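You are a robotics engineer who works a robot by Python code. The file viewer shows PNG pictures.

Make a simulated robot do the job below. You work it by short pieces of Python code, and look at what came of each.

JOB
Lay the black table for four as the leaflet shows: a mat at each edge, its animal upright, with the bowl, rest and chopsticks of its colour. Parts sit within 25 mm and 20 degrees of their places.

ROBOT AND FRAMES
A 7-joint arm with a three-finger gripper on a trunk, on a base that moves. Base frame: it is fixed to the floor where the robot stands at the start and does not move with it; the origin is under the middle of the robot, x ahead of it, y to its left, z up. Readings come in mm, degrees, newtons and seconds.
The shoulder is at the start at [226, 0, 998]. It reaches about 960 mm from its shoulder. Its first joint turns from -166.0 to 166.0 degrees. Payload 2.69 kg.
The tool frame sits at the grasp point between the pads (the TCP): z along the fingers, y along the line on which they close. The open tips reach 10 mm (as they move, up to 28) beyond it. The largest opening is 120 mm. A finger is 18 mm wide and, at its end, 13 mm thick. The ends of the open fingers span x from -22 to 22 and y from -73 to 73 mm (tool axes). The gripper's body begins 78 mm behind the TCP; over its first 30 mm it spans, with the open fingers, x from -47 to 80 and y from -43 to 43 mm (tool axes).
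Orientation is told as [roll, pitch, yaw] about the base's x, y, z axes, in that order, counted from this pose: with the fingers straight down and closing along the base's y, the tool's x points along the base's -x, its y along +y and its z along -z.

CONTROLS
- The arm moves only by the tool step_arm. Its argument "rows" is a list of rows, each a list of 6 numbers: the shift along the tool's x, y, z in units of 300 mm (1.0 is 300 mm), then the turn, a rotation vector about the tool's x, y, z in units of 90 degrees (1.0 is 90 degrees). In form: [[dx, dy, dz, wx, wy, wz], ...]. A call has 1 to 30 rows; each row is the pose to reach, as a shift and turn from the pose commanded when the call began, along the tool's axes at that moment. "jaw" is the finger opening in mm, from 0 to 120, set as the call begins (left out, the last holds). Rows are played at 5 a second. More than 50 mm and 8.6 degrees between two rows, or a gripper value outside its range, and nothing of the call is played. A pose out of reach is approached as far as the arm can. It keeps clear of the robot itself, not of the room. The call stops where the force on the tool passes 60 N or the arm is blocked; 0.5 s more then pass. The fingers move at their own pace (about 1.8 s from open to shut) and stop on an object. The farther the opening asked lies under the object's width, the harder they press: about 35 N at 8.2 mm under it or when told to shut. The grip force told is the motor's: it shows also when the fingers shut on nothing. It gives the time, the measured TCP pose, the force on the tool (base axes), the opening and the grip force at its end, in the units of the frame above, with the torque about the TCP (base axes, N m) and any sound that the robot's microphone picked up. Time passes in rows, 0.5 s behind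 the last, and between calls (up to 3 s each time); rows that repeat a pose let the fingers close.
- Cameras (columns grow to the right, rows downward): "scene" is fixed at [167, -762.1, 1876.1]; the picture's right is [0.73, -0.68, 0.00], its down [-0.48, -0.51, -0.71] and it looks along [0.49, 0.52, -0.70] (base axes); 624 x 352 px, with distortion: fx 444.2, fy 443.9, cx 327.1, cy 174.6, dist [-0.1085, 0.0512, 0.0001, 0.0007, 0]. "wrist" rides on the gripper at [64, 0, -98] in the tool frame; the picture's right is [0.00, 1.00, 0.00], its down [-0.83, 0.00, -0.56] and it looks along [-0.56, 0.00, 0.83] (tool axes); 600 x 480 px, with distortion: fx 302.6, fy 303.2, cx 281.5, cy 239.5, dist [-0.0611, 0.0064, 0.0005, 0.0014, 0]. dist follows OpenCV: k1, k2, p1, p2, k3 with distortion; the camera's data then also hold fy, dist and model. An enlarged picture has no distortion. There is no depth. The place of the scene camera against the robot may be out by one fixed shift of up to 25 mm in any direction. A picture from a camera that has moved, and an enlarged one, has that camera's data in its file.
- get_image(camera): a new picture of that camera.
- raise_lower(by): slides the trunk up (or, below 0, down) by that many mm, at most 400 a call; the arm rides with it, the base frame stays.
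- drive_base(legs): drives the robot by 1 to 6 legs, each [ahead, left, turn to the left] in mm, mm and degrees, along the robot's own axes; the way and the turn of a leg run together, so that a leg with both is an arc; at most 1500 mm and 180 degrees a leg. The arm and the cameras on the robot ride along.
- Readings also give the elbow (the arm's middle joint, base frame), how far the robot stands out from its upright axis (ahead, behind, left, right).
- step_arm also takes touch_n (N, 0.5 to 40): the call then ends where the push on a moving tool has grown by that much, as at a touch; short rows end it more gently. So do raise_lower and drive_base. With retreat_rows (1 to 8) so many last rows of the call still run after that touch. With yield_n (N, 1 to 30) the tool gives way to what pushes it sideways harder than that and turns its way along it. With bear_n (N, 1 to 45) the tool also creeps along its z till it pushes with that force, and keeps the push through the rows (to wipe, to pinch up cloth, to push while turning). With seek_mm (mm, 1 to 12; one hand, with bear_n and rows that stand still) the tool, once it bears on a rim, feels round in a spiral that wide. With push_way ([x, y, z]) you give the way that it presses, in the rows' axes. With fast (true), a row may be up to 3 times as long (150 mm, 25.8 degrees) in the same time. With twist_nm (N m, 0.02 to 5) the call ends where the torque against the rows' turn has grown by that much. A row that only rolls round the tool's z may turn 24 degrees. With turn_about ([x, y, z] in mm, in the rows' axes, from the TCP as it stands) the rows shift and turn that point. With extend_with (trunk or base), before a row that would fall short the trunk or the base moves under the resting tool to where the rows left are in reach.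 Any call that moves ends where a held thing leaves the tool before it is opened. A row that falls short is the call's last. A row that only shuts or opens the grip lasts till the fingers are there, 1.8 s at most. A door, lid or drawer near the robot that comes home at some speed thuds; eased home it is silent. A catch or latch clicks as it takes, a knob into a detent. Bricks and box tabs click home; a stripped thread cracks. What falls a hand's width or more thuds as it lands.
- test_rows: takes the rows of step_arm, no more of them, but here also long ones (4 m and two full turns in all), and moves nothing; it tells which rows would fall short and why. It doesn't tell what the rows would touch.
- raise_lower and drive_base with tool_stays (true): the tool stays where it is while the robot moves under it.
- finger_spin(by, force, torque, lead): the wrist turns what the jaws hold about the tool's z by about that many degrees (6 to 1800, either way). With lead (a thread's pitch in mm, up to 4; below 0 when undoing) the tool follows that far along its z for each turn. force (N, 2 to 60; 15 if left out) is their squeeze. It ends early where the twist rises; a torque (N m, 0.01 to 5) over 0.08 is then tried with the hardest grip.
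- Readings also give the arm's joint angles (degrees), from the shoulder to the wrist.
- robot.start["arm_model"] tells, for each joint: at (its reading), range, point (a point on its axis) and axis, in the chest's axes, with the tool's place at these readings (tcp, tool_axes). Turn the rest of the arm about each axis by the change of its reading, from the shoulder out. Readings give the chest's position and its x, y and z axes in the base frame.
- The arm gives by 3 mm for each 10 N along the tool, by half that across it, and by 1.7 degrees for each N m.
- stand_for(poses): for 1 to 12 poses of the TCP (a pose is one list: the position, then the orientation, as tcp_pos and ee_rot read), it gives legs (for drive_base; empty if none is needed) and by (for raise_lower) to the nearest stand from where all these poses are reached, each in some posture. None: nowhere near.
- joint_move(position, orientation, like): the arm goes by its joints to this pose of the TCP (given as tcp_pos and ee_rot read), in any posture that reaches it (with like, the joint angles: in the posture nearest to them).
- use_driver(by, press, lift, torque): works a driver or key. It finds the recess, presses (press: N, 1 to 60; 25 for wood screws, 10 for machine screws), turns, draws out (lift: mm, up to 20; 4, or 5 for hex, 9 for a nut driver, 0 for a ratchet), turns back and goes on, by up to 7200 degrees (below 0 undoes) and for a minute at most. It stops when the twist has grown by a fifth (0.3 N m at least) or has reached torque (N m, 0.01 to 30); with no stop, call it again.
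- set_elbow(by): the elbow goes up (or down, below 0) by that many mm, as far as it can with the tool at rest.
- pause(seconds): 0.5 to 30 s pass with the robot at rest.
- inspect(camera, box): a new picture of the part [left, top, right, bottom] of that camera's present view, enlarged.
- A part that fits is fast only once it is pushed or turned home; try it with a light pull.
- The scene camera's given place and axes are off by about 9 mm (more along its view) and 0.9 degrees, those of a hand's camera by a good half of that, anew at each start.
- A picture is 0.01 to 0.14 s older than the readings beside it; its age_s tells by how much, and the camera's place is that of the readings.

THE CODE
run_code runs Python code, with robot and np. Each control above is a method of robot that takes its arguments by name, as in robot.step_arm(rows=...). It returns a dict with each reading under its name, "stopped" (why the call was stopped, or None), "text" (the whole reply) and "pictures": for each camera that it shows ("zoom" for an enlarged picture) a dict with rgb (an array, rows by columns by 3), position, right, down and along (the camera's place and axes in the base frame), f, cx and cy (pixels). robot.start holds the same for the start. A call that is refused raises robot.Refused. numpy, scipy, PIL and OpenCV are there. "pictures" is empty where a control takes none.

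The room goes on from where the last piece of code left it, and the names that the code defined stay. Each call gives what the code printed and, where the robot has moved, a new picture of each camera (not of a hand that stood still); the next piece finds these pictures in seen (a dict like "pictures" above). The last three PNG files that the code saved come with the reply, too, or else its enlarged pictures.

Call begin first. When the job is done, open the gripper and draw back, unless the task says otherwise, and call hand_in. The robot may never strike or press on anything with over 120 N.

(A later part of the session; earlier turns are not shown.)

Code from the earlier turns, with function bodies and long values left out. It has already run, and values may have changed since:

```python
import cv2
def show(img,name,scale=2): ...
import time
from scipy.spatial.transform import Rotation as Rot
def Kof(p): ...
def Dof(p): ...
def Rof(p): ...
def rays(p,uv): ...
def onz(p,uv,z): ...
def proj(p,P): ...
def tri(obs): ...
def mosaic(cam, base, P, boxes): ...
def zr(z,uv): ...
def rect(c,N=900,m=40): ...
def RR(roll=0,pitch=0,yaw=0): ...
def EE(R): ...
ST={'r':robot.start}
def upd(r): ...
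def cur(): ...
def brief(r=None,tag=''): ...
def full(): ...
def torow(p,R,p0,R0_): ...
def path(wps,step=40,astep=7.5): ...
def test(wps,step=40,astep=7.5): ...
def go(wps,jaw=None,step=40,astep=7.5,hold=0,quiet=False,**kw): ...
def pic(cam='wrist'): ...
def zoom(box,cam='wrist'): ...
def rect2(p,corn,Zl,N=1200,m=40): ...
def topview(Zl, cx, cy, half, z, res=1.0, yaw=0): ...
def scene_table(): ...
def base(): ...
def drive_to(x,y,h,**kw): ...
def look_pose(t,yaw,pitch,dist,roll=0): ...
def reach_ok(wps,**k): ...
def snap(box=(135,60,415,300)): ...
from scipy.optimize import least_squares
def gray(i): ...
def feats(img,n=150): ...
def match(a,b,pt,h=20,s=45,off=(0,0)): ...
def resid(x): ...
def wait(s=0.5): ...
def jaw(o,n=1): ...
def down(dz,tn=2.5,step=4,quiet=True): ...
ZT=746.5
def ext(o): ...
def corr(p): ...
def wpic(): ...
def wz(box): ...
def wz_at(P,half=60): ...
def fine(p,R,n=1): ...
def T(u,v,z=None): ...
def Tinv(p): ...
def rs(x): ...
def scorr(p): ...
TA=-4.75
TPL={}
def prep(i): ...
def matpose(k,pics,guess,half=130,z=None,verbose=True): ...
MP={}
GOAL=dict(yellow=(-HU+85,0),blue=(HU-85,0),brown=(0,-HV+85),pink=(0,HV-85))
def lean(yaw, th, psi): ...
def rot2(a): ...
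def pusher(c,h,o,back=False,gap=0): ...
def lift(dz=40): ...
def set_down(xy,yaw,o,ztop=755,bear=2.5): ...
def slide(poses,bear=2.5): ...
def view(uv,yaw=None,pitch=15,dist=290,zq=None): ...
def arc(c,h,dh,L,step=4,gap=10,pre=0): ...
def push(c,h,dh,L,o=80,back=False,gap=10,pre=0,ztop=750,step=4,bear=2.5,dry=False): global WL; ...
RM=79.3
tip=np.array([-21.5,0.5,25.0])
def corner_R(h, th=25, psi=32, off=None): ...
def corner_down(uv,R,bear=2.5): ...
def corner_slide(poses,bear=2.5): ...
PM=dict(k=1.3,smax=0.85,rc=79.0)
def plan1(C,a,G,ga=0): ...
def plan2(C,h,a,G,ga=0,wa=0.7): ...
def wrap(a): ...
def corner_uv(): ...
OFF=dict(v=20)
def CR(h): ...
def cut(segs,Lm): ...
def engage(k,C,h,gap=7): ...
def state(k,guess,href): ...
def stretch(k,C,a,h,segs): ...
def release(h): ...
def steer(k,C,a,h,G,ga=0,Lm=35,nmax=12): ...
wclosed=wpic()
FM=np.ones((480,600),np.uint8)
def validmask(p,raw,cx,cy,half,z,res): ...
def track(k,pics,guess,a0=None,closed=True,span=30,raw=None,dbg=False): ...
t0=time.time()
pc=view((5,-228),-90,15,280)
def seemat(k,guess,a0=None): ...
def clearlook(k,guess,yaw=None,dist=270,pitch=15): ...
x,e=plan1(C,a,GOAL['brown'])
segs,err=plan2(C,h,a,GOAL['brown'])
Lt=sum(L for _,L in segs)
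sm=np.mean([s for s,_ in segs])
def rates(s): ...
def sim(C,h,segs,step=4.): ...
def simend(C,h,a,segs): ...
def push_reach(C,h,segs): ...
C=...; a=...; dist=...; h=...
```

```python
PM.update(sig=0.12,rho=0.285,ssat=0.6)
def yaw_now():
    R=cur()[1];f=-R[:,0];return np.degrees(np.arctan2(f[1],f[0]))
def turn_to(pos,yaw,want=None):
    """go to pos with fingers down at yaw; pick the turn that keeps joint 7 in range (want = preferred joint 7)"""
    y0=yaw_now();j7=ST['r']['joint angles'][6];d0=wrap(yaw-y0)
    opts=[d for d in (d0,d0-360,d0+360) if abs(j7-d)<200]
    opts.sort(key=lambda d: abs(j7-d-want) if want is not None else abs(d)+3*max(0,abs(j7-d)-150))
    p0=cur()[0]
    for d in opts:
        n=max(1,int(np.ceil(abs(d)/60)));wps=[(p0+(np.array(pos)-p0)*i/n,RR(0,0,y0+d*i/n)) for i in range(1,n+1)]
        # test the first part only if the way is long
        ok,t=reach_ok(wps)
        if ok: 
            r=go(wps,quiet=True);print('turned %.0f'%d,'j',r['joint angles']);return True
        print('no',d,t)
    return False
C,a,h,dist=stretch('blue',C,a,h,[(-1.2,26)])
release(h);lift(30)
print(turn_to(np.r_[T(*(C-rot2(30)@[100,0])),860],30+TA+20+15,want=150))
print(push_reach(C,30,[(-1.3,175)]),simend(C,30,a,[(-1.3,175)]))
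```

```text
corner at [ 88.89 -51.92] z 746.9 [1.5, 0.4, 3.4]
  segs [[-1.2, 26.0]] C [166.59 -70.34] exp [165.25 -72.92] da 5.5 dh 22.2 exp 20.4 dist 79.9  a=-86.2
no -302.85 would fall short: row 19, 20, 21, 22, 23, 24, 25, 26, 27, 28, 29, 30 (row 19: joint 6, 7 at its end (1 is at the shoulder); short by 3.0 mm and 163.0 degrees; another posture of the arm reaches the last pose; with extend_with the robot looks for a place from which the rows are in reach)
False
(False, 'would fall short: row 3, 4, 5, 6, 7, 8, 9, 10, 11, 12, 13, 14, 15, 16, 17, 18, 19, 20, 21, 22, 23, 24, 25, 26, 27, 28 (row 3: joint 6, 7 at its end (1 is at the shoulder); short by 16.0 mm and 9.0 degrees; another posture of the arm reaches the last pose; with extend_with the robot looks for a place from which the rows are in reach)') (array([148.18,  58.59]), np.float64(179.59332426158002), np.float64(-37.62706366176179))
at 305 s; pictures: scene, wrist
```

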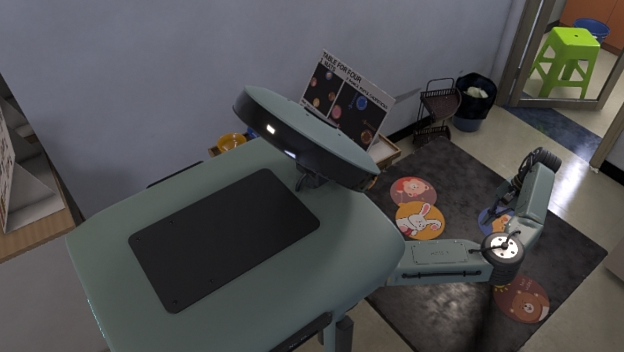

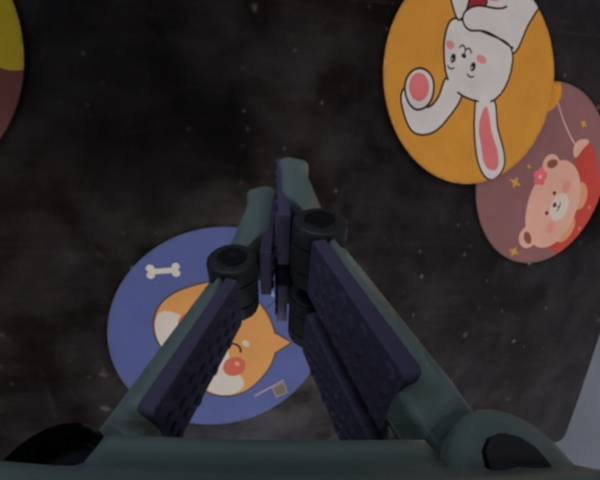

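```python
def mkrows(P,p0,Rc):
    rows=[];prev=np.zeros(3)
    for p,R in P:
        r=np.array(torow(p,R,p0,Rc));v=r[3:];n=np.linalg.norm(v)
        if n>1e-6:
            alt=v-v/n*4
            if np.linalg.norm(alt-prev)<np.linalg.norm(v-prev): v=alt
        r[3:]=v;prev=v.copy();rows.append([float(t) for t in r])
    return rows
def test(wps,step=40,astep=7.5):
    P=path(wps,step,astep);p0,Rc=cur()
    if len(P)>30:
        idx=np.unique(np.linspace(0,len(P)-1,30).round().astype(int));P=[P[i] for i in idx]
    return robot.test_rows(rows=mkrows(P,p0,Rc))['text']
def go(wps,jaw=None,step=40,astep=7.5,hold=0,quiet=False,**kw):
    P=path(wps,step,astep);P+=[P[-1]]*hold;r=None
    while P:
        p0,Rc=cur();n=min(30,len(P));tot=0;Rp=Rc
        for i in range(n):
            tot+=np.degrees(Rot.from_matrix(Rp.T@P[i][1]).magnitude());Rp=P[i][1]
            if tot>165: n=i;break
        chunk,P=P[:n],P[n:]
        a=dict(rows=mkrows(chunk,p0,Rc),**kw)
        if jaw is not None: a['jaw']=float(jaw);jaw=None
        r=upd(robot.step_arm(**a))
        if 'out of reach' in r['text']: print([l for l in r['text'].split('\n') if 'out of reach' in l]);break
        if r['stopped']: break
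        if P: wait(0.5)
    if not quiet or (r['stopped'] and 'touch_n' not in kw): brief(r)
    return r
print(turn_to(np.r_[T(*(C-rot2(30)@[100,0])),860],30+TA+20+15,want=150))
print(push_reach(C,30,[(-1.3,175)]),simend(C,30,a,[(-1.3,175)]))
```

```text
turned -303 j [59.7, 110.9, -99.3, 90.5, -69.1, 80.7, 142.5]
True
(True, 'every row is in reach') (array([148.18,  58.59]), np.float64(179.59332426158002), np.float64(-37.62706366176179))
at 315 s; pictures: scene, wrist
```

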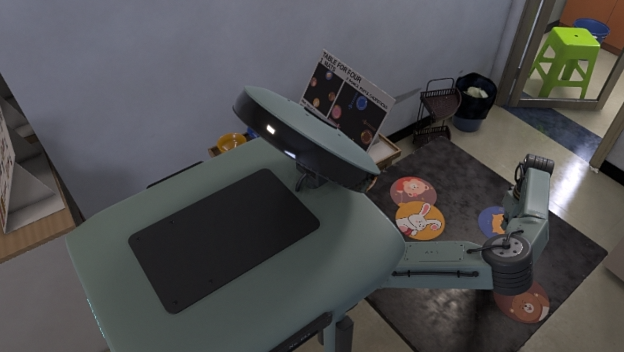

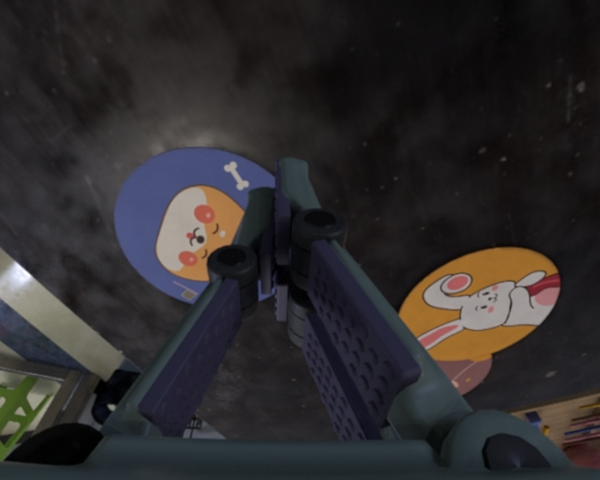

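```python
def arc_push(k,C,a,h,s,hend,Lm=30,aend=None):
    while True:
        sg,kh,ka=rates(s);L=(hend-h)/kh
        if aend is not None: L=min(L,(aend-a)/ka)
        if L<4: return C,a,h,True
        C,a,h,dist=stretch(k,C,a,h,[(s,min(L,Lm))])
        if abs(dist-RM)>5 or ST['r']['stopped'] or 'out of reach' in ST['r']['text']: print('CHECK');return C,a,h,False
C,a=seemat('blue',C);print(C,a);h=30
engage('blue',C,h);C,a,h,dist=state('blue',C,h);print(C,a,h,dist)
C,a,h,ok=arc_push('blue',C,a,h,-1.3,175,Lm=36)
release(h);print(ST['r']['joint angles'])
```

```text
[165.67 -72.66] -86.70992934057487
 t 321.1 tcp [1097.9, -562.5, 777.3] rot [13.7, 20.8, 47.7] F [0.4, 0.0, 0.1] open 0.0 ff 19.5 stop stopped in row 8: the force on the tool changed by as much as was asked; the commanded pose now lies on the row's line, as far along as the tool got
corner z 747.1 uv err [-1.07  0.94] [-0.1, -0.11, 2.08]
corner at [  97.23 -111.22] z 745.7 [-0.8, -1.3, 3.1]
[167.26 -72.87] -86.20992934057487 28.707087633241485 79.84792246768326
corner at [ 155.58 -120.15] z 746.2 [-1.1, -0.3, 0.5]
  segs [[-1.3, 36.0]] C [194.4  -48.73] exp [195.7  -51.11] da 9.5 dh 32.8 exp 30.8 dist 81.3  a=-76.7
corner at [210.09 -93.72] z 747.5 [-1.1, -0.3, 3.7]
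  segs [[-1.3, 36.0]] C [207.19 -15.64] exp [206.54 -15.04] da 10.5 dh 30.7 exp 30.8 dist 78.1  a=-66.2
corner at [242.88 -47.62] z 746.1 [-0.3, -0.7, 2.8]
weak match 0.7380805015563965
  segs [[-1.3, 36.0]] C [199.58  18.43] exp [200.45  19.53] da 8.0 dh 31.1 exp 30.8 dist 79.0  a=-58.2
corner at [246.39  10.14] z 746.9 [0.7, -0.6, 3.0]
weak match 0.6156074404716492
  segs [[-1.3, 36.0]] C [174.18  43.65] exp [175.63  45.06] da 12.5 dh 31.9 exp 30.8 dist 79.6  a=-45.7
corner at [232.24  44.88] z 747.6 [-1.2, -2.0, 3.5]
weak match 0.6350278258323669
  segs [[-1.3, 23.27]] C [150.69  46.65] exp [152.5   52.24] da 8.5 dh 23.7 exp 19.9 dist 81.6  a=-37.2
[29.7, 106.7, -110.1, 77.2, -92.4, 63.6, 35.2]
at 341 s; pictures: scene, wrist
```

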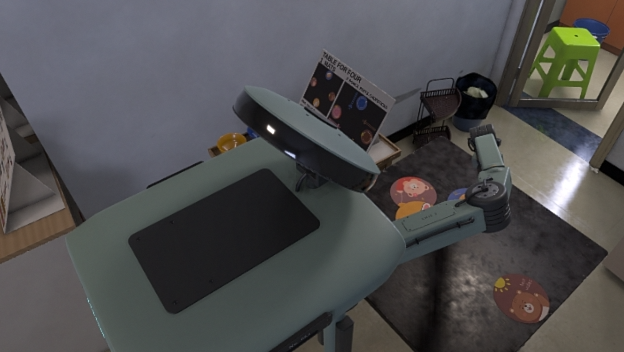

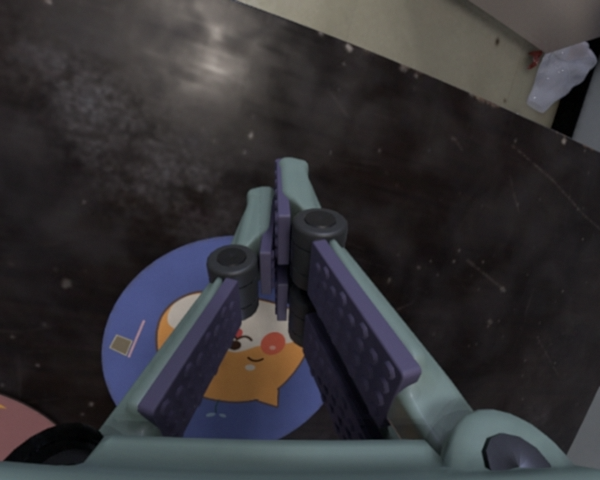

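```python
PM['smax']=1.6
def plan1(C,a,G,ga=0):
    d=np.array(G)-C;h0=np.degrees(np.arctan2(d[1],d[0]))
    def f(x):
        Ce,he,ae=simend(C,x[0],a,[(x[1],x[2])]);return np.r_[Ce-G,0.5*(ae-ga),2*x[1]]
    s=least_squares(f,[h0,0,np.linalg.norm(d)],bounds=([-999,-PM['smax'],0],[999,PM['smax'],900]));x=s.x
    return x,simend(C,x[0],a,[(x[1],x[2])])
def plan2(C,h,a,G,ga=0,wa=0.35):
    d=np.linalg.norm(np.array(G)-C);sm=PM['smax']
    def f(x):
        Ce,he,ae=simend(C,h,a,[(x[i],x[2]/2) for i in range(2)]);return np.r_[Ce-G,wa*(ae-ga),1.0*x[:2],2.5*(x[0]-x[1])]
    s=least_squares(f,[0,0,d],bounds=([-sm]*2+[0],[sm]*2+[900]));x=s.x
    return [(x[i],x[2]/2) for i in range(2)],f(x)[:3]/[1,1,wa]
lift(30)
print(turn_to(T(90,90,870),-40))
C,a=clearlook('blue',C,-40)
x,e=plan1(C,a,GOAL['blue'],-8);print(x,e);print(push_reach(C,x[0],[(x[1],x[2])]))
```

```text
turned 127 j [38.9, 104.6, -91.2, 91.1, -75.8, 88.4, -93.0]
True
blue uv [151.49  48.05] ang -37.7 scale 0.985 inl 35
[-43.38  -0.66 128.53] (array([266.52,  -0.01]), np.float64(9.010966960080559), np.float64(-8.416499539559947))
(False, 'would fall short: row 11, 12 (row 11: joint 6, 7 at its end (1 is at the shoulder); short by 24.0 mm and 8.0 degrees; no clear posture reaches the last pose from here; it does with the base 100.0 mm ahead and 0.0 to the left; it does with the tool turned by [11.0, -27.0, -7.0] degrees about the base axes; with extend_with the robot looks for a place from which the rows are in reach)')
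at 348 s; pictures: scene, wrist, 438_zoom.png, 439_zoom.png
```

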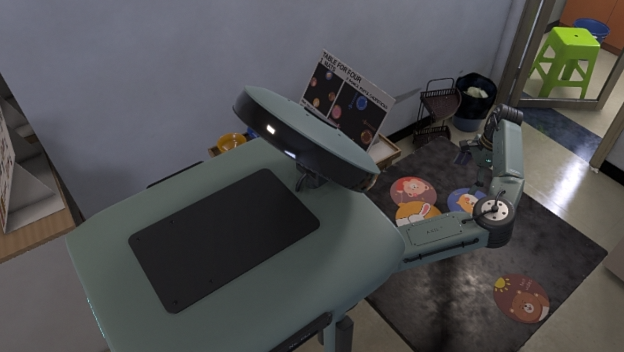

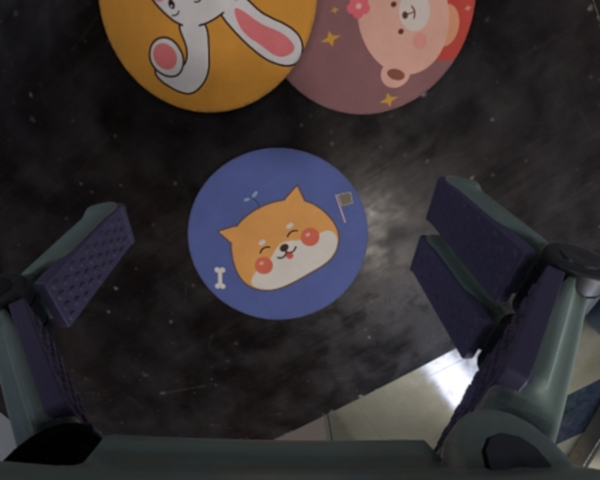

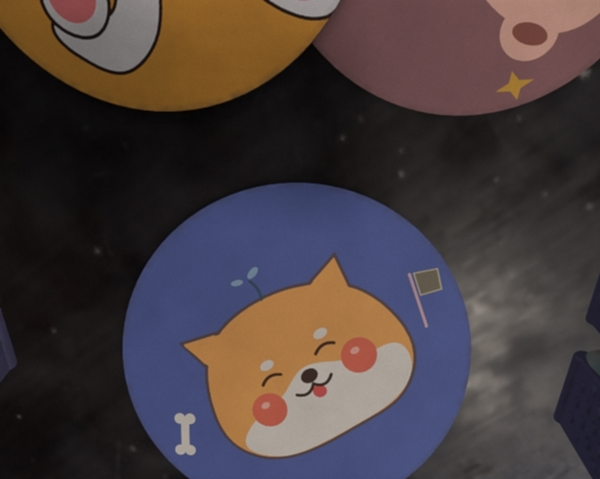

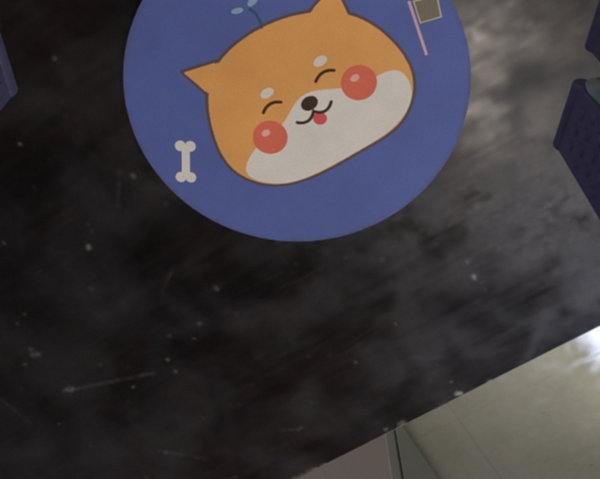

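```python
OFF.update(th=25,psi=32)
def CR(h): return corner_R(h,th=OFF['th'],psi=OFF['psi'],off=OFF['v'])
for off,th,psi in [(0,25,32),(-8,25,32),(0,20,32),(-8,20,35),(-15,20,35)]:
    OFF.update(v=off,th=th,psi=psi);print(off,th,psi,push_reach(C,x[0],[(x[1],x[2]+3)])[1][:150])
```

```text
0 25 32 would fall short: row 18, 19 (row 18: joint 7 at its end (1 is at the shoulder); short by 9.0 mm and 3.0 degrees; no clear posture reaches the last po
-8 25 32 would fall short: row 20 (row 20: joint 7 at its end (1 is at the shoulder); short by 9.0 mm and 3.0 degrees; no clear posture reaches the last pose f
0 20 32 would fall short: row 19 (row 19: joint 7 at its end (1 is at the shoulder); short by 9.0 mm and 3.0 degrees; another posture of the arm reaches the l
-8 20 35 every row is in reach
-15 20 35 every row is in reach
at 348 s; pictures: scene, wrist
```

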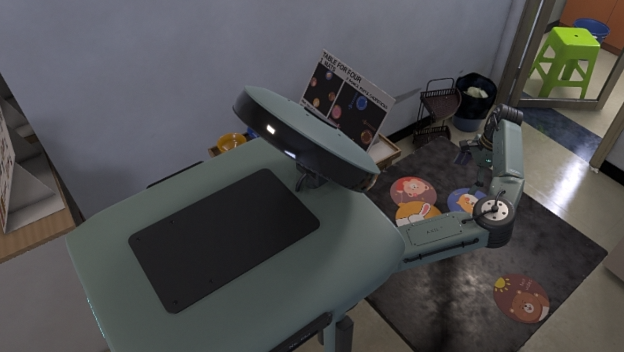

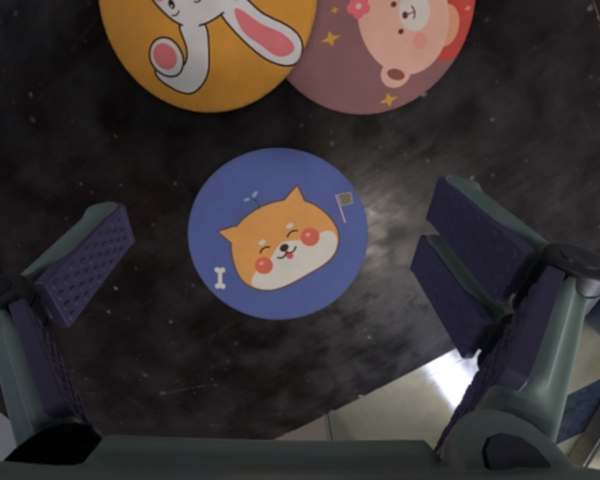

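```python
OFF.update(v=20,th=22,psi=33,cap=-7)
def CR(h):
    y=h+TA+OFF['v']
    if OFF.get('cap') is not None: y=min(y,OFF['cap'])
    return lean(y,OFF['th'],OFF['psi'])
def steer(k,C,a,h,G,ga=0,Lm=35,nmax=14,wa=0.35):
    for i in range(nmax):
        segs,err=plan2(C,h,a,G,ga,wa);Lt=sum(L for _,L in segs)
        if Lt<1.5: break
        last=Lt<=Lm+6
        C,a,h,dist=stretch(k,C,a,h,cut(segs,Lt if last else min(Lm,Lt-18)))
        if abs(dist-RM)>5.5 or ST['r']['stopped'] or 'out of reach' in ST['r']['text']: print('CHECK');return C,a,h,False
        if last: break
    return C,a,h,True
ok,t=push_reach(C,x[0],[(x[1],x[2]+3)]);print(t)
if ok:
    jaw(0);engage('blue',C,x[0]);C,a,h,dist=state('blue',C,x[0]);print(C,a,h,dist)
    C,a,h,ok=steer('blue',C,a,h,GOAL['blue'],-8)
    release(h);lift(20);clearlook('blue',C,-20,pitch=0)
```

```text
every row is in reach
 t 356.3 tcp [1104.2, -327.6, 776.3] rot [12.3, 18.6, -25.8] F [0.0, -0.4, 0.0] open 0.0 ff 25.8 stop stopped in row 9: the force on the tool changed by as much as was asked; the commanded pose now lies on the row's line, as far along as the tool got
corner z 746.3 uv err [-0.21  0.37] [-0.39, 0.23, 2.5]
corner at [ 93.95 100.44] z 745.9 [-0.4, 0.9, 3.2]
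[151.75  46.4 ] -36.245587571426775 -43.07181977009014 79.12475932337128
corner at [107.56  60.6 ] z 746.7 [-0.3, 0.4, 3.2]
  segs [[-0.7, 35.0]] C [180.55  25.83] exp [178.16  23.34] da 8.0 dh 17.6 exp 15.2 dist 80.8  a=-28.2
corner at [136.61  32.08] z 747.7 [0.0, 0.5, 2.5]
  segs [[-0.47, 35.0]] C [213.51  11.14] exp [212.32  11.01] da 5.0 dh 10.2 exp 9.9 dist 79.7  a=-23.2
corner at [166.5    8.58] z 746.2 [-0.4, -0.2, 1.0]
  segs [[-0.5, 27.1], [-0.64, 7.9]] C [246.03   7.04] exp [247.44   2.23] da 7.0 dh 14.1 exp 11.3 dist 79.5  a=-16.2
corner at [187.15  -1.94] z 747.1 [-0.6, -0.5, 1.8]
  segs [[-0.42, 10.27], [-0.63, 10.27]] C [265.14   4.43] exp [266.61   5.98] da 0.5 dh 5.8 exp 6.5 dist 78.2  a=-15.7
blue uv [266.21   4.94] ang -16.0 scale 0.983 inl 37
at 373 s; pictures: scene, wrist, 471_zoom.png, 472_zoom.png
```

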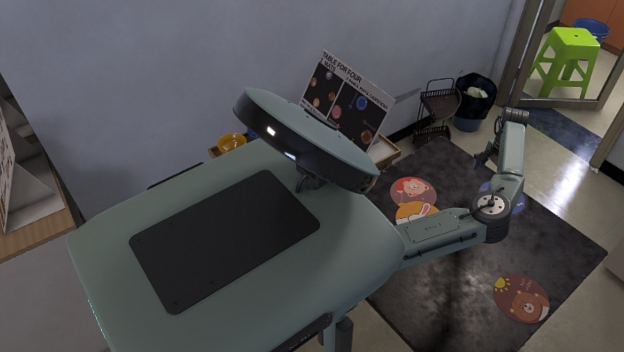

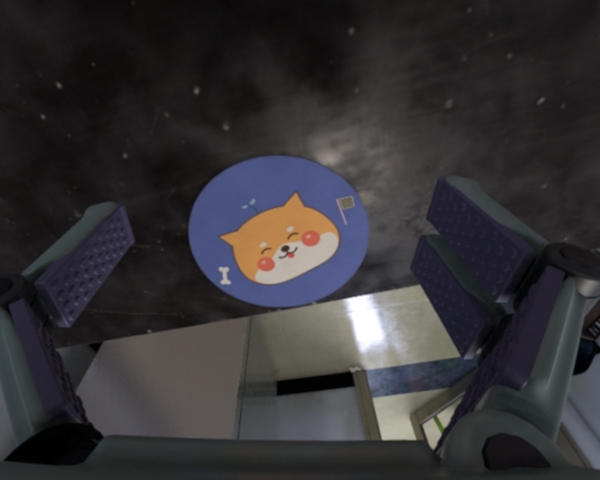

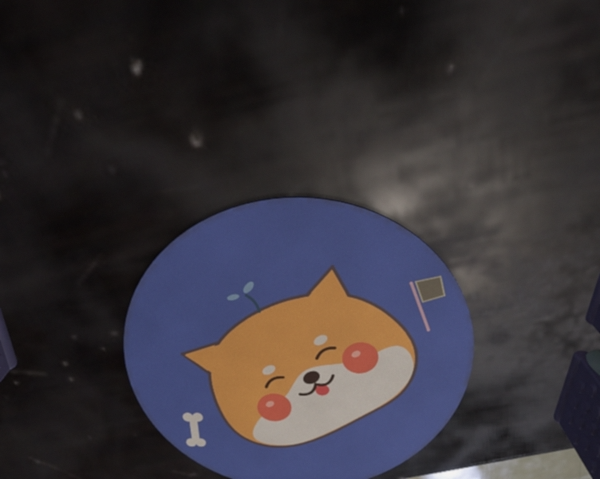

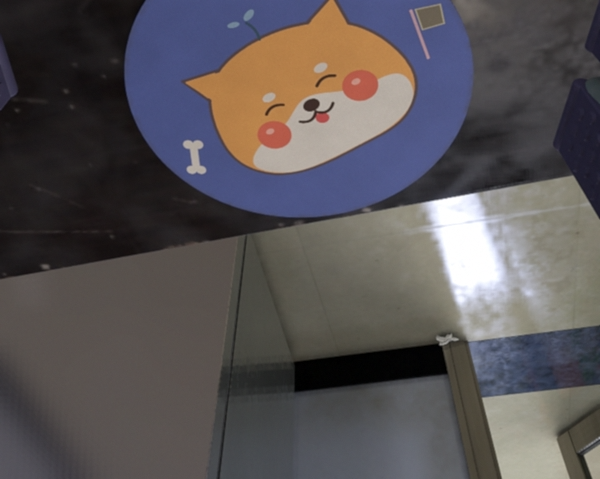

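```python
C,a=MP['blue'];OFF.update(v=5,cap=None,th=24,psi=33)
jaw(0)
print(turn_to(T(200,60,850),-100))
segs=[(-1.4,20)];h=-106;print(simend(C,h,a,segs));ok,t=push_reach(C,h,segs);print(t)
if ok:
    engage('blue',C,h);C,a,h,dist=state('blue',C,h);print(C,a,h,dist)
    C,a,h,dist=stretch('blue',C,a,h,segs);release(h);lift(25)
    OFF.update(v=45)
    print(turn_to(T(200,-80,850),130,want=100))
    x,e=plan1(C,a,GOAL['blue'],-4);print(x,e);print(push_reach(C,x[0],[(x[1],x[2]+2)]))
```

```text
turned -80 j [25.8, 101.3, -97.2, 59.1, -76.5, 89.6, -52.3]
True
(array([261.54, -14.56]), np.float64(-87.47119762588488), np.float64(-10.367807930771566))
every row is in reach
 t 383.7 tcp [1315.9, -352.8, 776.8] rot [13.8, 19.9, -103.2] F [-0.4, 0.1, 0.8] open 0.0 ff 26.8 stop stopped in row 9: the force on the tool changed by as much as was asked; the commanded pose now lies on the row's line, as far along as the tool got
corner z 746.8 uv err [ 2.52 -1.51] [0.11, -0.03, 2.11]
corner at [287.87  80.23] z 746.8 [-1.0, 1.1, 2.7]
[267.41   4.72] -14.461605994237805 -105.16065889943872 78.232306449394
corner at [258.83  63.08] z 747.0 [0.3, -0.7, 2.4]
  segs [[-1.4, 20.0]] C [264.65 -17.2 ] exp [263.03 -14.85] da 3.5 dh 19.3 exp 18.5 dist 80.5  a=-11.0
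turned -146 j [36.3, 104.3, -103.3, 56.8, -70.5, 87.2, 63.8]
True
[85.85 -0.63 17.41] (array([266.52,   0.17]), np.float64(92.53893862801283), np.float64(-7.097097347058915))
(True, 'every row is in reach')
at 395 s; pictures: scene, wrist
```

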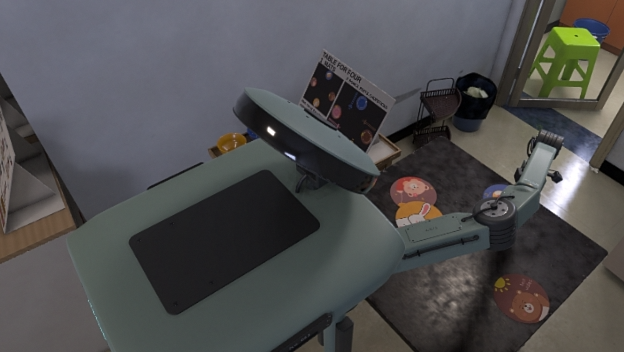

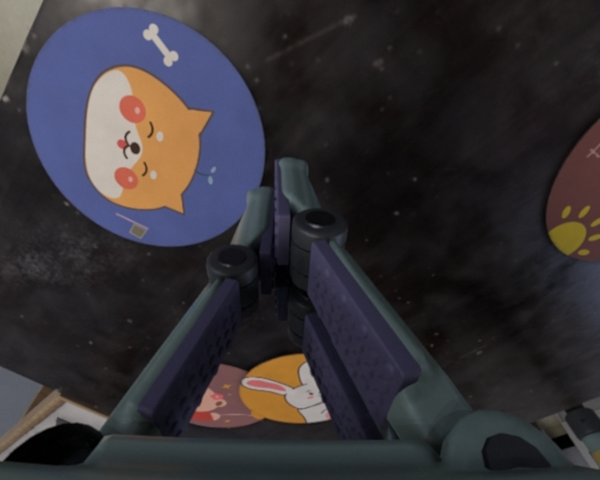

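```python
C,a=seemat('blue',C);print(C,a);x,e=plan1(C,a,GOAL['blue'],-4);print(x,e)
h=x[0]+e[1]*0;h=(x[0]+e[1])/2-6
engage('blue',C,h);C,a,h,dist=state('blue',C,h);print(C,a,h,dist)
L=GOAL['blue'][1]-C[1]
C,a,h,dist=stretch('blue',C,a,h,[(-1.1,L)]);release(h);lift(25)
print(turn_to(T(130,60,880),-30))
clearlook('blue',C,-30,pitch=0)
pc=view((0,160),-60,20,330)
for k in('yellow','pink'): MP[k]=matpose(k,pc,MP[k][0])[:2]
```

```text
[263.41 -18.72] -11.461605994237805
[82.24 -0.65 19.08] (array([266.53,   0.18]), np.float64(89.89943096328392), np.float64(-7.13949181010098))
 t 401.9 tcp [1272.6, -558.8, 776.7] rot [13.7, 20.4, 123.0] F [0.3, 0.2, -1.1] open 0.0 ff 26.8 stop stopped in row 9: the force on the tool changed by as much as was asked; the commanded pose now lies on the row's line, as far along as the tool got
corner z 746.6 uv err [ 0.34 -1.04] [0.76, -0.63, 2.72]
corner at [250.44 -96.33] z 746.5 [-0.4, -1.3, 2.9]
[264.06 -16.49] -11.461605994237805 80.31927583966849 80.9879056895461
corner at [269.04 -81.09] z 747.2 [-1.0, -0.7, 3.0]
  segs [[-1.1, 16.49]] C [266.47   0.54] exp [267.03  -0.19] da 4.0 dh 11.5 exp 11.7 dist 81.7  a=-7.5
turned 195 j [37.5, 102.8, -89.6, 81.1, -77.5, 92.2, -111.0]
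True
blue uv [264.68   0.78] ang -7.9 scale 0.982 inl 41
yellow uv [-31.92 110.63] ang -10.7 scale 0.976 inl 42
pink uv [ 35.39 206.62] ang 163.0 scale 0.996 inl 42
at 421 s; pictures: scene, wrist, 516_zoom.png, 519_zoom.png, 520_zoom.png
```

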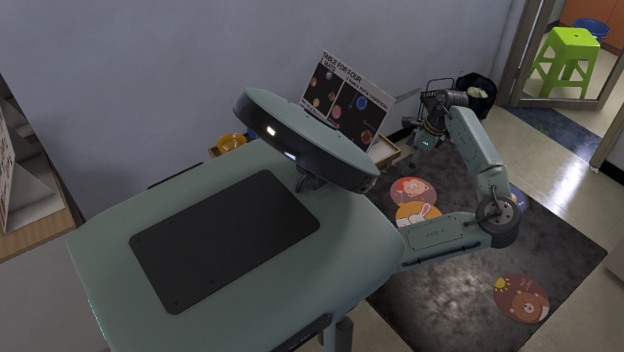

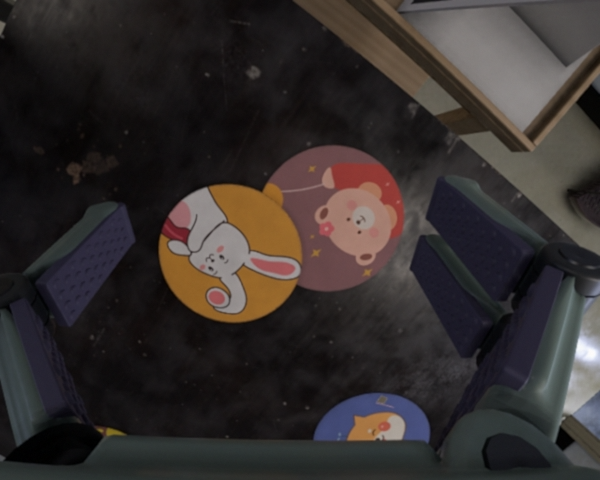

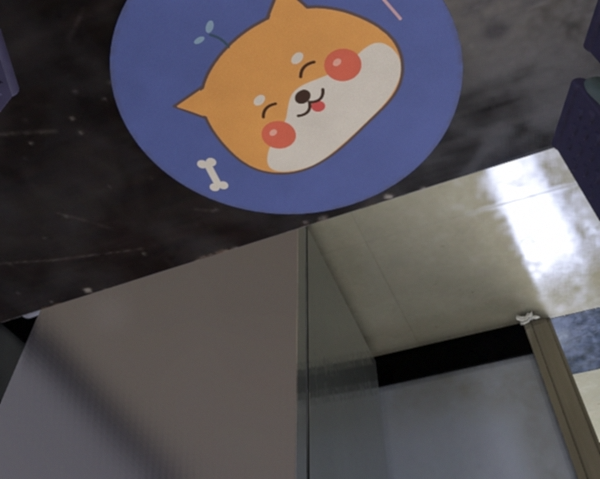

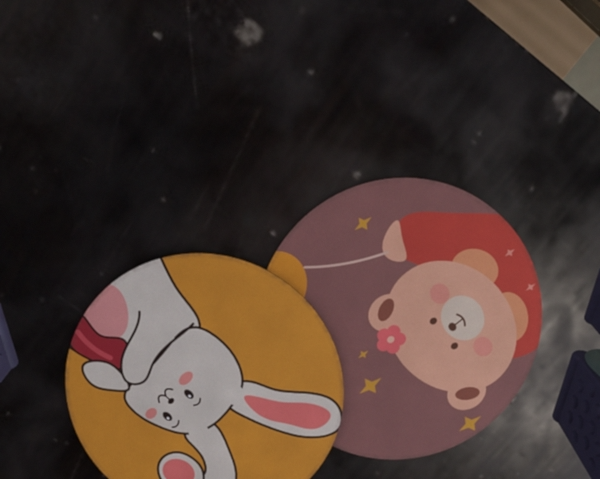

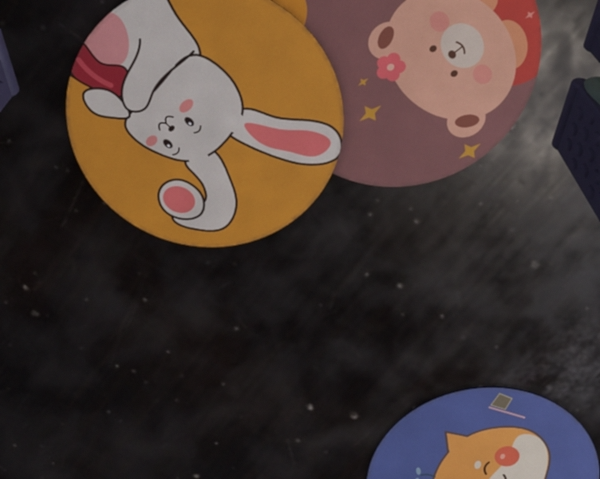

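```python
go([(T(40,60,890),RR(0,0,-90))],quiet=True)
drive_to(*T(-870,20),TA);wait(1.0)
jaw(0);OFF.update(v=20,cap=None,th=25,psi=32)
C,a=MP['yellow'];h=183
print(turn_to(T(0,110,860),h+TA+20))
C,a=seemat('yellow',C);print(C,a)
segs,err=plan2(C,h,a,GOAL['yellow']);print(segs,err);print(push_reach(C,h,segs))
```

```text
base [156.0, -336.1, -5.1] None
turned -71 j [22.0, 106.6, -103.6, 61.4, -68.7, 86.3, 13.8]
True
[-33.25 108.37] -10.6780994188823
[(np.float64(-0.4549339405233167), np.float64(131.00765121955556)), (np.float64(0.2046747081150986), np.float64(131.00765121955556))] [-0.02  0.03  0.95]
(True, 'every row is in reach')
at 429 s; pictures: scene, wrist
```

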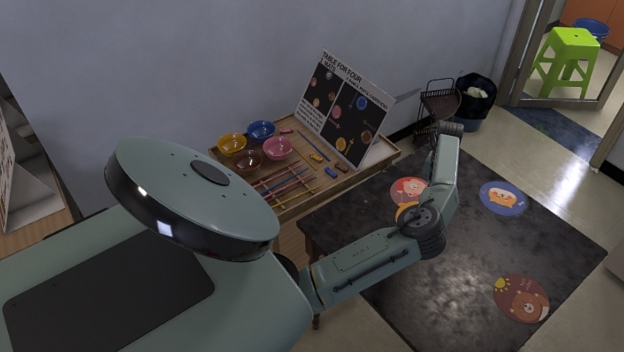

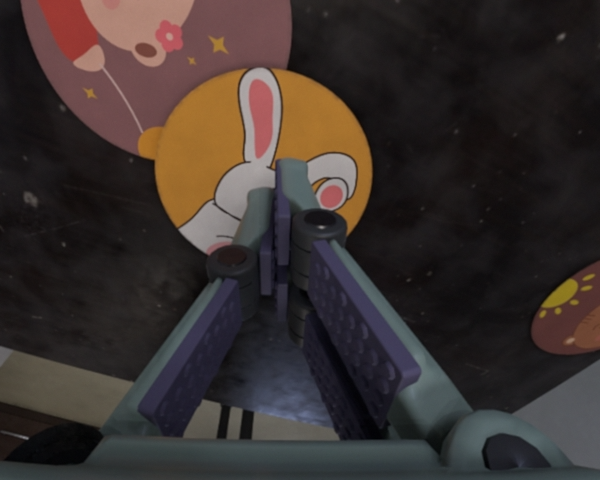

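```python
h=182
engage('yellow',C,h);C,a,h,dist=state('yellow',C,h);print(C,a,h,dist)
for i in range(2):
    C,a,h,dist=stretch('yellow',C,a,h,[(-0.12,35)])
    if abs(dist-RM)>5: raise SystemError('lost')
C,a,h,ok=steer('yellow',C,a,h,GOAL['yellow'],0)
release(h);lift(20);clearlook('yellow',C,-140,pitch=10)
```

```text
t 435.3 tcp [1090.7, -311.5, 777.9] rot [13.7, 20.9, -160.4] F [-1.0, 0.8, -0.4] open 0.2 ff 27.4 stop stopped in row 7: the force on the tool changed by as much as was asked; the commanded pose now lies on the row's line, as far along as the tool got
corner z 747.7 uv err [-0.32 -0.56] [-0.04, 0.27, 2.57]
corner at [ 46.67 111.97] z 748.1 [1.9, 0.1, 4.7]
[-34.08 108.79] -11.1780994188823 182.25790471703033 80.81348040601499
corner at [ 10.66 112.52] z 747.2 [1.9, 0.0, 2.5]
  segs [[-0.12, 35.0]] C [-71.2  110.63] exp [-69.06 107.49] da 2.5 dh -0.9 exp 2.4 dist 81.9  a=-8.7
corner at [-24.59 116.4 ] z 746.6 [0.8, -0.1, 2.5]
  segs [[-0.12, 35.0]] C [-104.39  110.07] exp [-106.2  109.9] da 1.5 dh 3.2 exp 2.4 dist 80.1  a=-7.2
corner at [-65.97 134.05] z 746.3 [0.3, 0.5, 0.7]
  segs [[-0.75, 35.0]] C [-138.74  104.32] exp [-139.19  105.82] da 9.0 dh 17.7 exp 16.5 dist 78.6  a=1.8
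corner at [-106.81  135.45] z 746.8 [0.0, 0.6, 0.0]
  segs [[-0.61, 35.0]] C [-166.82   86.9 ] exp [-170.91   90.35] da 7.0 dh 16.8 exp 13.1 dist 77.2  a=8.8
corner at [-135.65  117.19] z 746.3 [2.2, 0.8, 4.9]
  segs [[-0.17, 35.0]] C [-193.92   63.6 ] exp [-194.1    64.96] da 3.5 dh 3.6 exp 3.4 dist 79.2  a=12.3
corner at [-160.26   92.8 ] z 746.7 [1.7, 0.7, 3.7]
  segs [[0.05, 35.0]] C [-217.76   39.12] exp [-219.66   39.88] da 0.5 dh 0.4 exp -0.9 dist 78.7  a=12.8
corner at [-178.44   58.45] z 747.8 [0.8, 1.8, 2.0]
  segs [[0.46, 31.28], [0.5, 3.72]] C [-244.97   14.92] exp [-243.55   15.37] da -4.0 dh -9.8 exp -9.9 dist 79.5  a=8.8
corner at [-193.24   31.61] z 745.6 [1.0, 1.5, 4.8]
  segs [[0.57, 13.08], [0.63, 13.08]] C [-268.11    4.71] exp [-266.8     0.36] da -5.0 dh -13.4 exp -9.6 dist 79.6  a=3.8
yellow uv [-268.93    2.81] ang 4.4 scale 0.987 inl 35
at 461 s; pictures: scene, wrist, 560_zoom.png, 561_zoom.png
```

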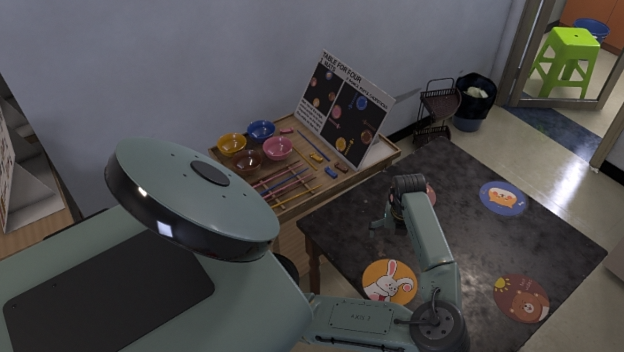

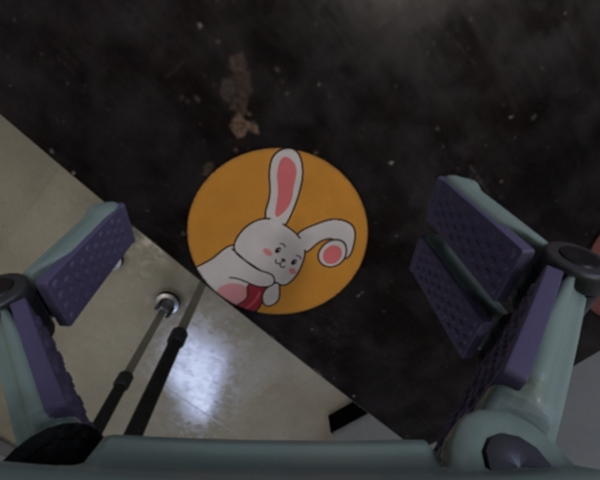

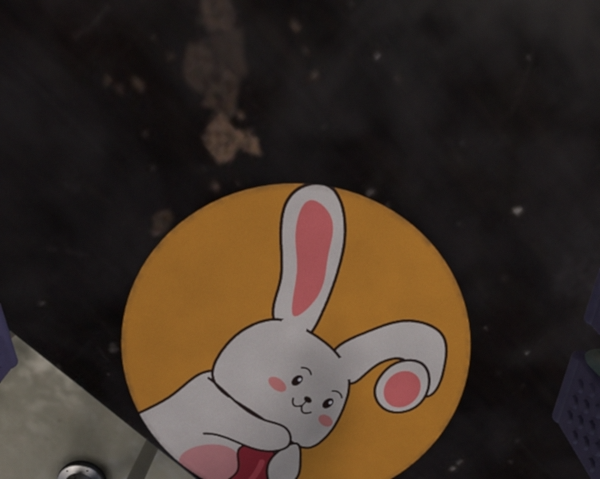

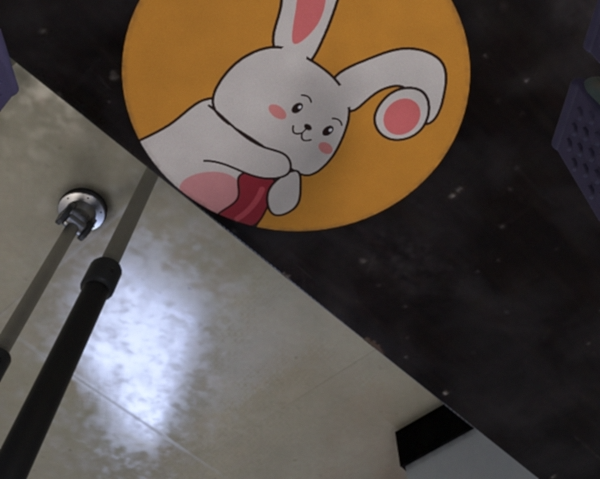

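```python
go([(T(-180,60,900),RR(0,0,-90))],quiet=True)
drive_to(*T(-720,100),TA);wait(1.0)
jaw(0);OFF.update(v=20,cap=None,th=24,psi=32)
print(turn_to(T(-30,200,860),-15,want=-120))
C,a=seemat('pink',MP['pink'][0]);print(C,a);MP['pink']=(C,a)
h=-25;print(simend(C,h,a,[(1.3,345)]));print(push_reach(C,h,[(1.3,345)]))
```

```text
base [314.3, -269.6, -4.8] None
turned 75 j [42.6, 99.6, -84.2, 108.5, -79.0, 92.6, -103.1]
True
[ 28.78 203.67] 157.47032416398417
(array([-41.61, 185.85]), np.float64(-319.9125535442578), np.float64(61.69267468289553))
(True, 'every row is in reach')
at 471 s; pictures: scene, wrist
```

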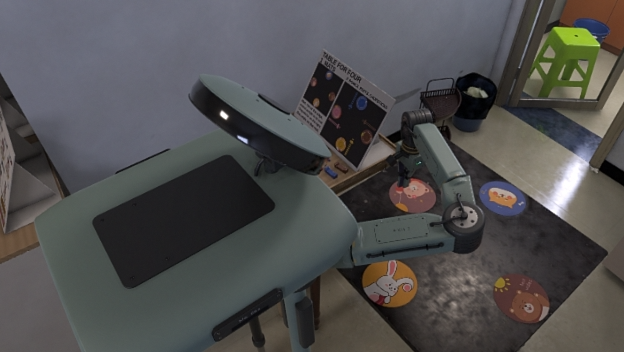

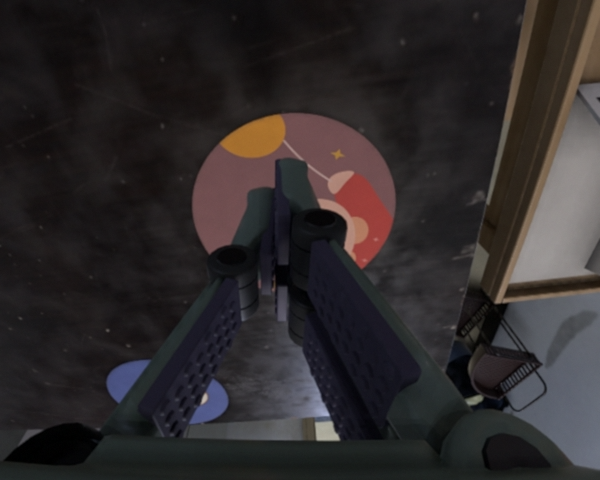

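```python
engage('pink',C,h);C,a,h,dist=state('pink',C,h);print(C,a,h,dist)
C,a,h,ok=arc_push('pink',C,a,h,1.25,-300,Lm=34)
release(h);print(ST['r']['joint angles'])
```

```text
t 477.1 tcp [979.8, -187.4, 776.9] rot [13.4, 20.4, -7.5] F [0.0, 0.3, 0.4] open 0.0 ff 28.4 stop stopped in row 8: the force on the tool changed by as much as was asked; the commanded pose now lies on the row's line, as far along as the tool got
corner z 747.4 uv err [0.04 0.66] [-0.2, 0.0, 2.29]
corner at [-43.51 237.91] z 746.1 [-1.2, 0.2, -0.1]
[ 29.03 202.32] 157.97032416398417 -26.13146573347632 80.79464278366069
corner at [ 10.02 247.98] z 746.7 [-0.3, 0.7, 3.2]
  segs [[1.25, 34.0]] C [ 56.05 181.84] exp [ 57.32 183.65] da -10.0 dh -29.0 exp -27.8 dist 80.6  a=148.0
corner at [ 63.1  232.14] z 746.8 [-1.3, 0.6, 3.5]
  segs [[1.25, 34.0]] C [ 71.37 152.99] exp [ 71.73 151.79] da -8.5 dh -28.9 exp -27.8 dist 79.6  a=139.5
corner at [100.02 192.45] z 746.1 [-0.7, -0.6, 0.7]
  segs [[1.25, 34.0]] C [ 69.65 119.6 ] exp [ 70.59 119.11] da -7.5 dh -28.6 exp -27.8 dist 78.9  a=132.0
corner at [112.68 141.22] z 745.9 [-0.1, 2.4, 5.2]
  segs [[1.25, 34.0]] C [53.21 88.98] exp [52.75 90.22] da -8.5 dh -26.1 exp -27.8 dist 79.2  a=123.5
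corner at [102.93  88.14] z 747.0 [0.5, 0.7, 0.8]
  segs [[1.25, 34.0]] C [26.15 71.86] exp [25.11 70.03] da -10.0 dh -29.3 exp -27.8 dist 78.5  a=113.5
corner at [68.06 47.91] z 746.7 [1.4, 0.9, 3.6]
weak match 0.5042203664779663
  segs [[1.25, 34.0]] C [ 0.91 48.9 ] exp [-7.64 69.08] da 31.5 dh -12.8 exp -27.8 dist 67.2  a=145.0
CHECK
[53.0, 98.7, -94.0, 106.8, -106.8, 80.6, 52.2]
at 500 s; pictures: scene, wrist
```

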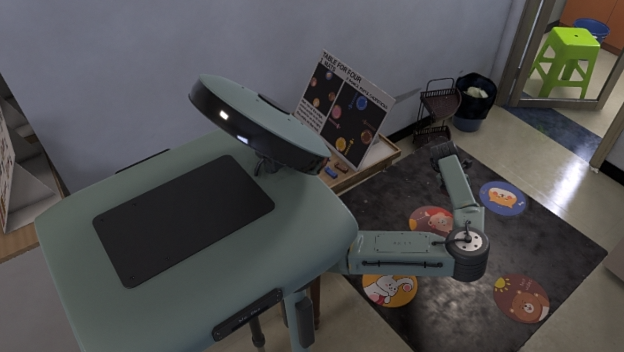

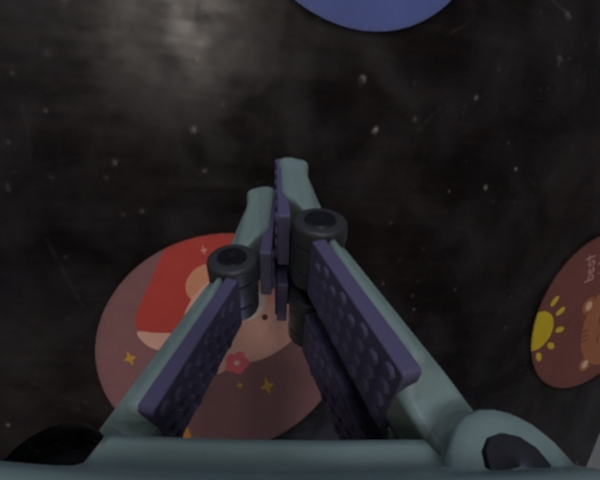

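```python
def feat(img,m=None):
    L=cv2.GaussianBlur(np.log(img.astype(np.float32)+8),(0,0),0.7);l=L.mean(-1)
    m=np.ones(l.shape,np.float32) if m is None else m
    hp=l-cv2.GaussianBlur(l*m,(0,0),5)/np.maximum(cv2.GaussianBlur(m,(0,0),5),1e-3)
    return np.dstack([L[...,0]-L[...,1],L[...,2]-L[...,1],hp*1.0]).astype(np.float32)
def track(k,pics,guess,a0=None,closed=True,span=30,raw=None,dbg=False,aspan=24):
    res=1.0;half=80+span+2;z=ZT+1.3;cx,cy=T(*guess)
    img,tW,tI=topview(pics,cx,cy,half,z,res,TA);m=img.max(-1)>0
    if closed: m&=validmask(None,raw,cx,cy,half,z,res)
    m=cv2.erode(m.astype(np.uint8),np.ones((3,3),np.uint8)).astype(np.float32)
    I_=feat(img,m)
    t0=cv2.resize(TPL[k],None,fx=0.495,fy=0.495,interpolation=cv2.INTER_AREA);c0=170.5*0.495-.5
    gg=np.mgrid[:t0.shape[0],:t0.shape[1]];t0=t0.copy();t0[np.hypot(gg[0]-c0,gg[1]-c0)>81]=(24,22,24)
    t0=feat(np.pad(t0,((0,4),(0,4),(0,0)),mode='edge'))
    g=np.mgrid[:161,:161];tm=(np.hypot(g[0]-80,g[1]-80)<80.4).astype(np.float32)
    cc=lambda a,b:cv2.matchTemplate(np.ascontiguousarray(a),np.ascontiguousarray(b),cv2.TM_CCORR)
    N=np.maximum(cc(m,tm),1);Si=[cc(I_[...,c]*m,tm) for c in range(3)];Vi=sum(cc(I_[...,c]**2*m,tm)-Si[c]**2/N for c in range(3))
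    def score(a):
        M=cv2.getRotationMatrix2D((c0,c0),a,1);M[:,2]+=80-c0;t=cv2.warpAffine(t0,M,(161,161),borderMode=cv2.BORDER_REPLICATE)
        num=0;Vt=0
        for c in range(3):
            tc=(t[...,c]-t[...,c].mean())*tm;St=cc(m,tc);num=num+cc(I_[...,c]*m,tc)-Si[c]*St/N;Vt=Vt+cc(m,tc*tc)-St**2/N
        s=num/np.sqrt(np.maximum(Vi*Vt,1e-3));s[N<3000]=0
        return s
    angs=np.arange(0,360,5.) if a0 is None else a0+np.arange(-aspan,aspan+1,3.)
    ab=angs[np.argmax([score(a).max() for a in angs])];angs=ab+np.arange(-3,3.1,0.5)
    ab=angs[np.argmax([score(a).max() for a in angs])];s=score(ab);j,i=np.unravel_index(s.argmax(),s.shape)
    dx=dy=0
    if 0<i<s.shape[1]-1 and 0<j<s.shape[0]-1:
        dx=.5*(s[j,i-1]-s[j,i+1])/(s[j,i-1]-2*s[j,i]+s[j,i+1]);dy=.5*(s[j-1,i]-s[j+1,i])/(s[j-1,i]-2*s[j,i]+s[j+1,i])
    return Tinv(tW([i+dx+80,j+dy+80])[0]),(wrap(ab) if a0 is None else ab),float(s.max())
raw=wpic();C,a,s=track('pink',[raw],(-7.6,69),105,raw=raw);print(C,a,s);MP['pink']=(C,a)
if s>0.7:
    h=-196;engage('pink',C,h);C,a,h,dist=state('pink',C,h);print(C,a,h,dist)
    C,a,h,ok=arc_push('pink',C,a,h,1.25,-300,Lm=34)
    release(h);print(ST['r']['joint angles'])
```

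```text
[-8.08 68.98] 104.5 0.964996337890625
 t 505.7 tcp [1107.9, -382.6, 777.1] rot [13.4, 20.1, -178.7] F [0.6, 0.4, -0.1] open 0.0 ff 29.1 stop stopped in row 8: the force on the tool changed by as much as was asked; the commanded pose now lies on the row's line, as far along as the tool got
corner z 746.9 uv err [-2.91 -0.45] [0.29, -0.22, 2.92]
corner at [67.14 47.12] z 746.8 [0.1, -0.4, 3.3]
[-7.75 68.72] 105.0 -196.0911838733599 77.93833578488501
corner at [17.63 29.32] z 746.3 [0.5, -0.9, 3.3]
  segs [[1.25, 34.0]] C [-39.51  83.04] exp [-38.86  82.17] da -9.5 dh -27.1 exp -27.8 dist 78.4  a=95.5
corner at [-33.82  33.94] z 747.1 [1.4, -0.9, 3.0]
  segs [[1.25, 34.0]] C [-61.76 108.03] exp [-61.07 109.2 ] da -8.0 dh -26.1 exp -27.8 dist 79.2  a=87.5
corner at [-81.2   61.87] z 747.4 [-0.1, -0.3, 0.5]
  segs [[1.25, 34.0]] C [-69.   142.16] exp [-69.6  141.01] da -9.0 dh -29.3 exp -27.8 dist 81.2  a=78.5
corner at [-104.27   97.94] z 746.5 [0.5, -0.2, 2.7]
  segs [[1.25, 26.08]] C [-64.15 167.21] exp [-63.27 167.62] da -6.5 dh -21.4 exp -21.4 dist 80.0  a=72.0
[49.1, 102.9, -95.8, 113.0, -74.4, 102.9, 162.2]
at 522 s; pictures: scene, wrist
```

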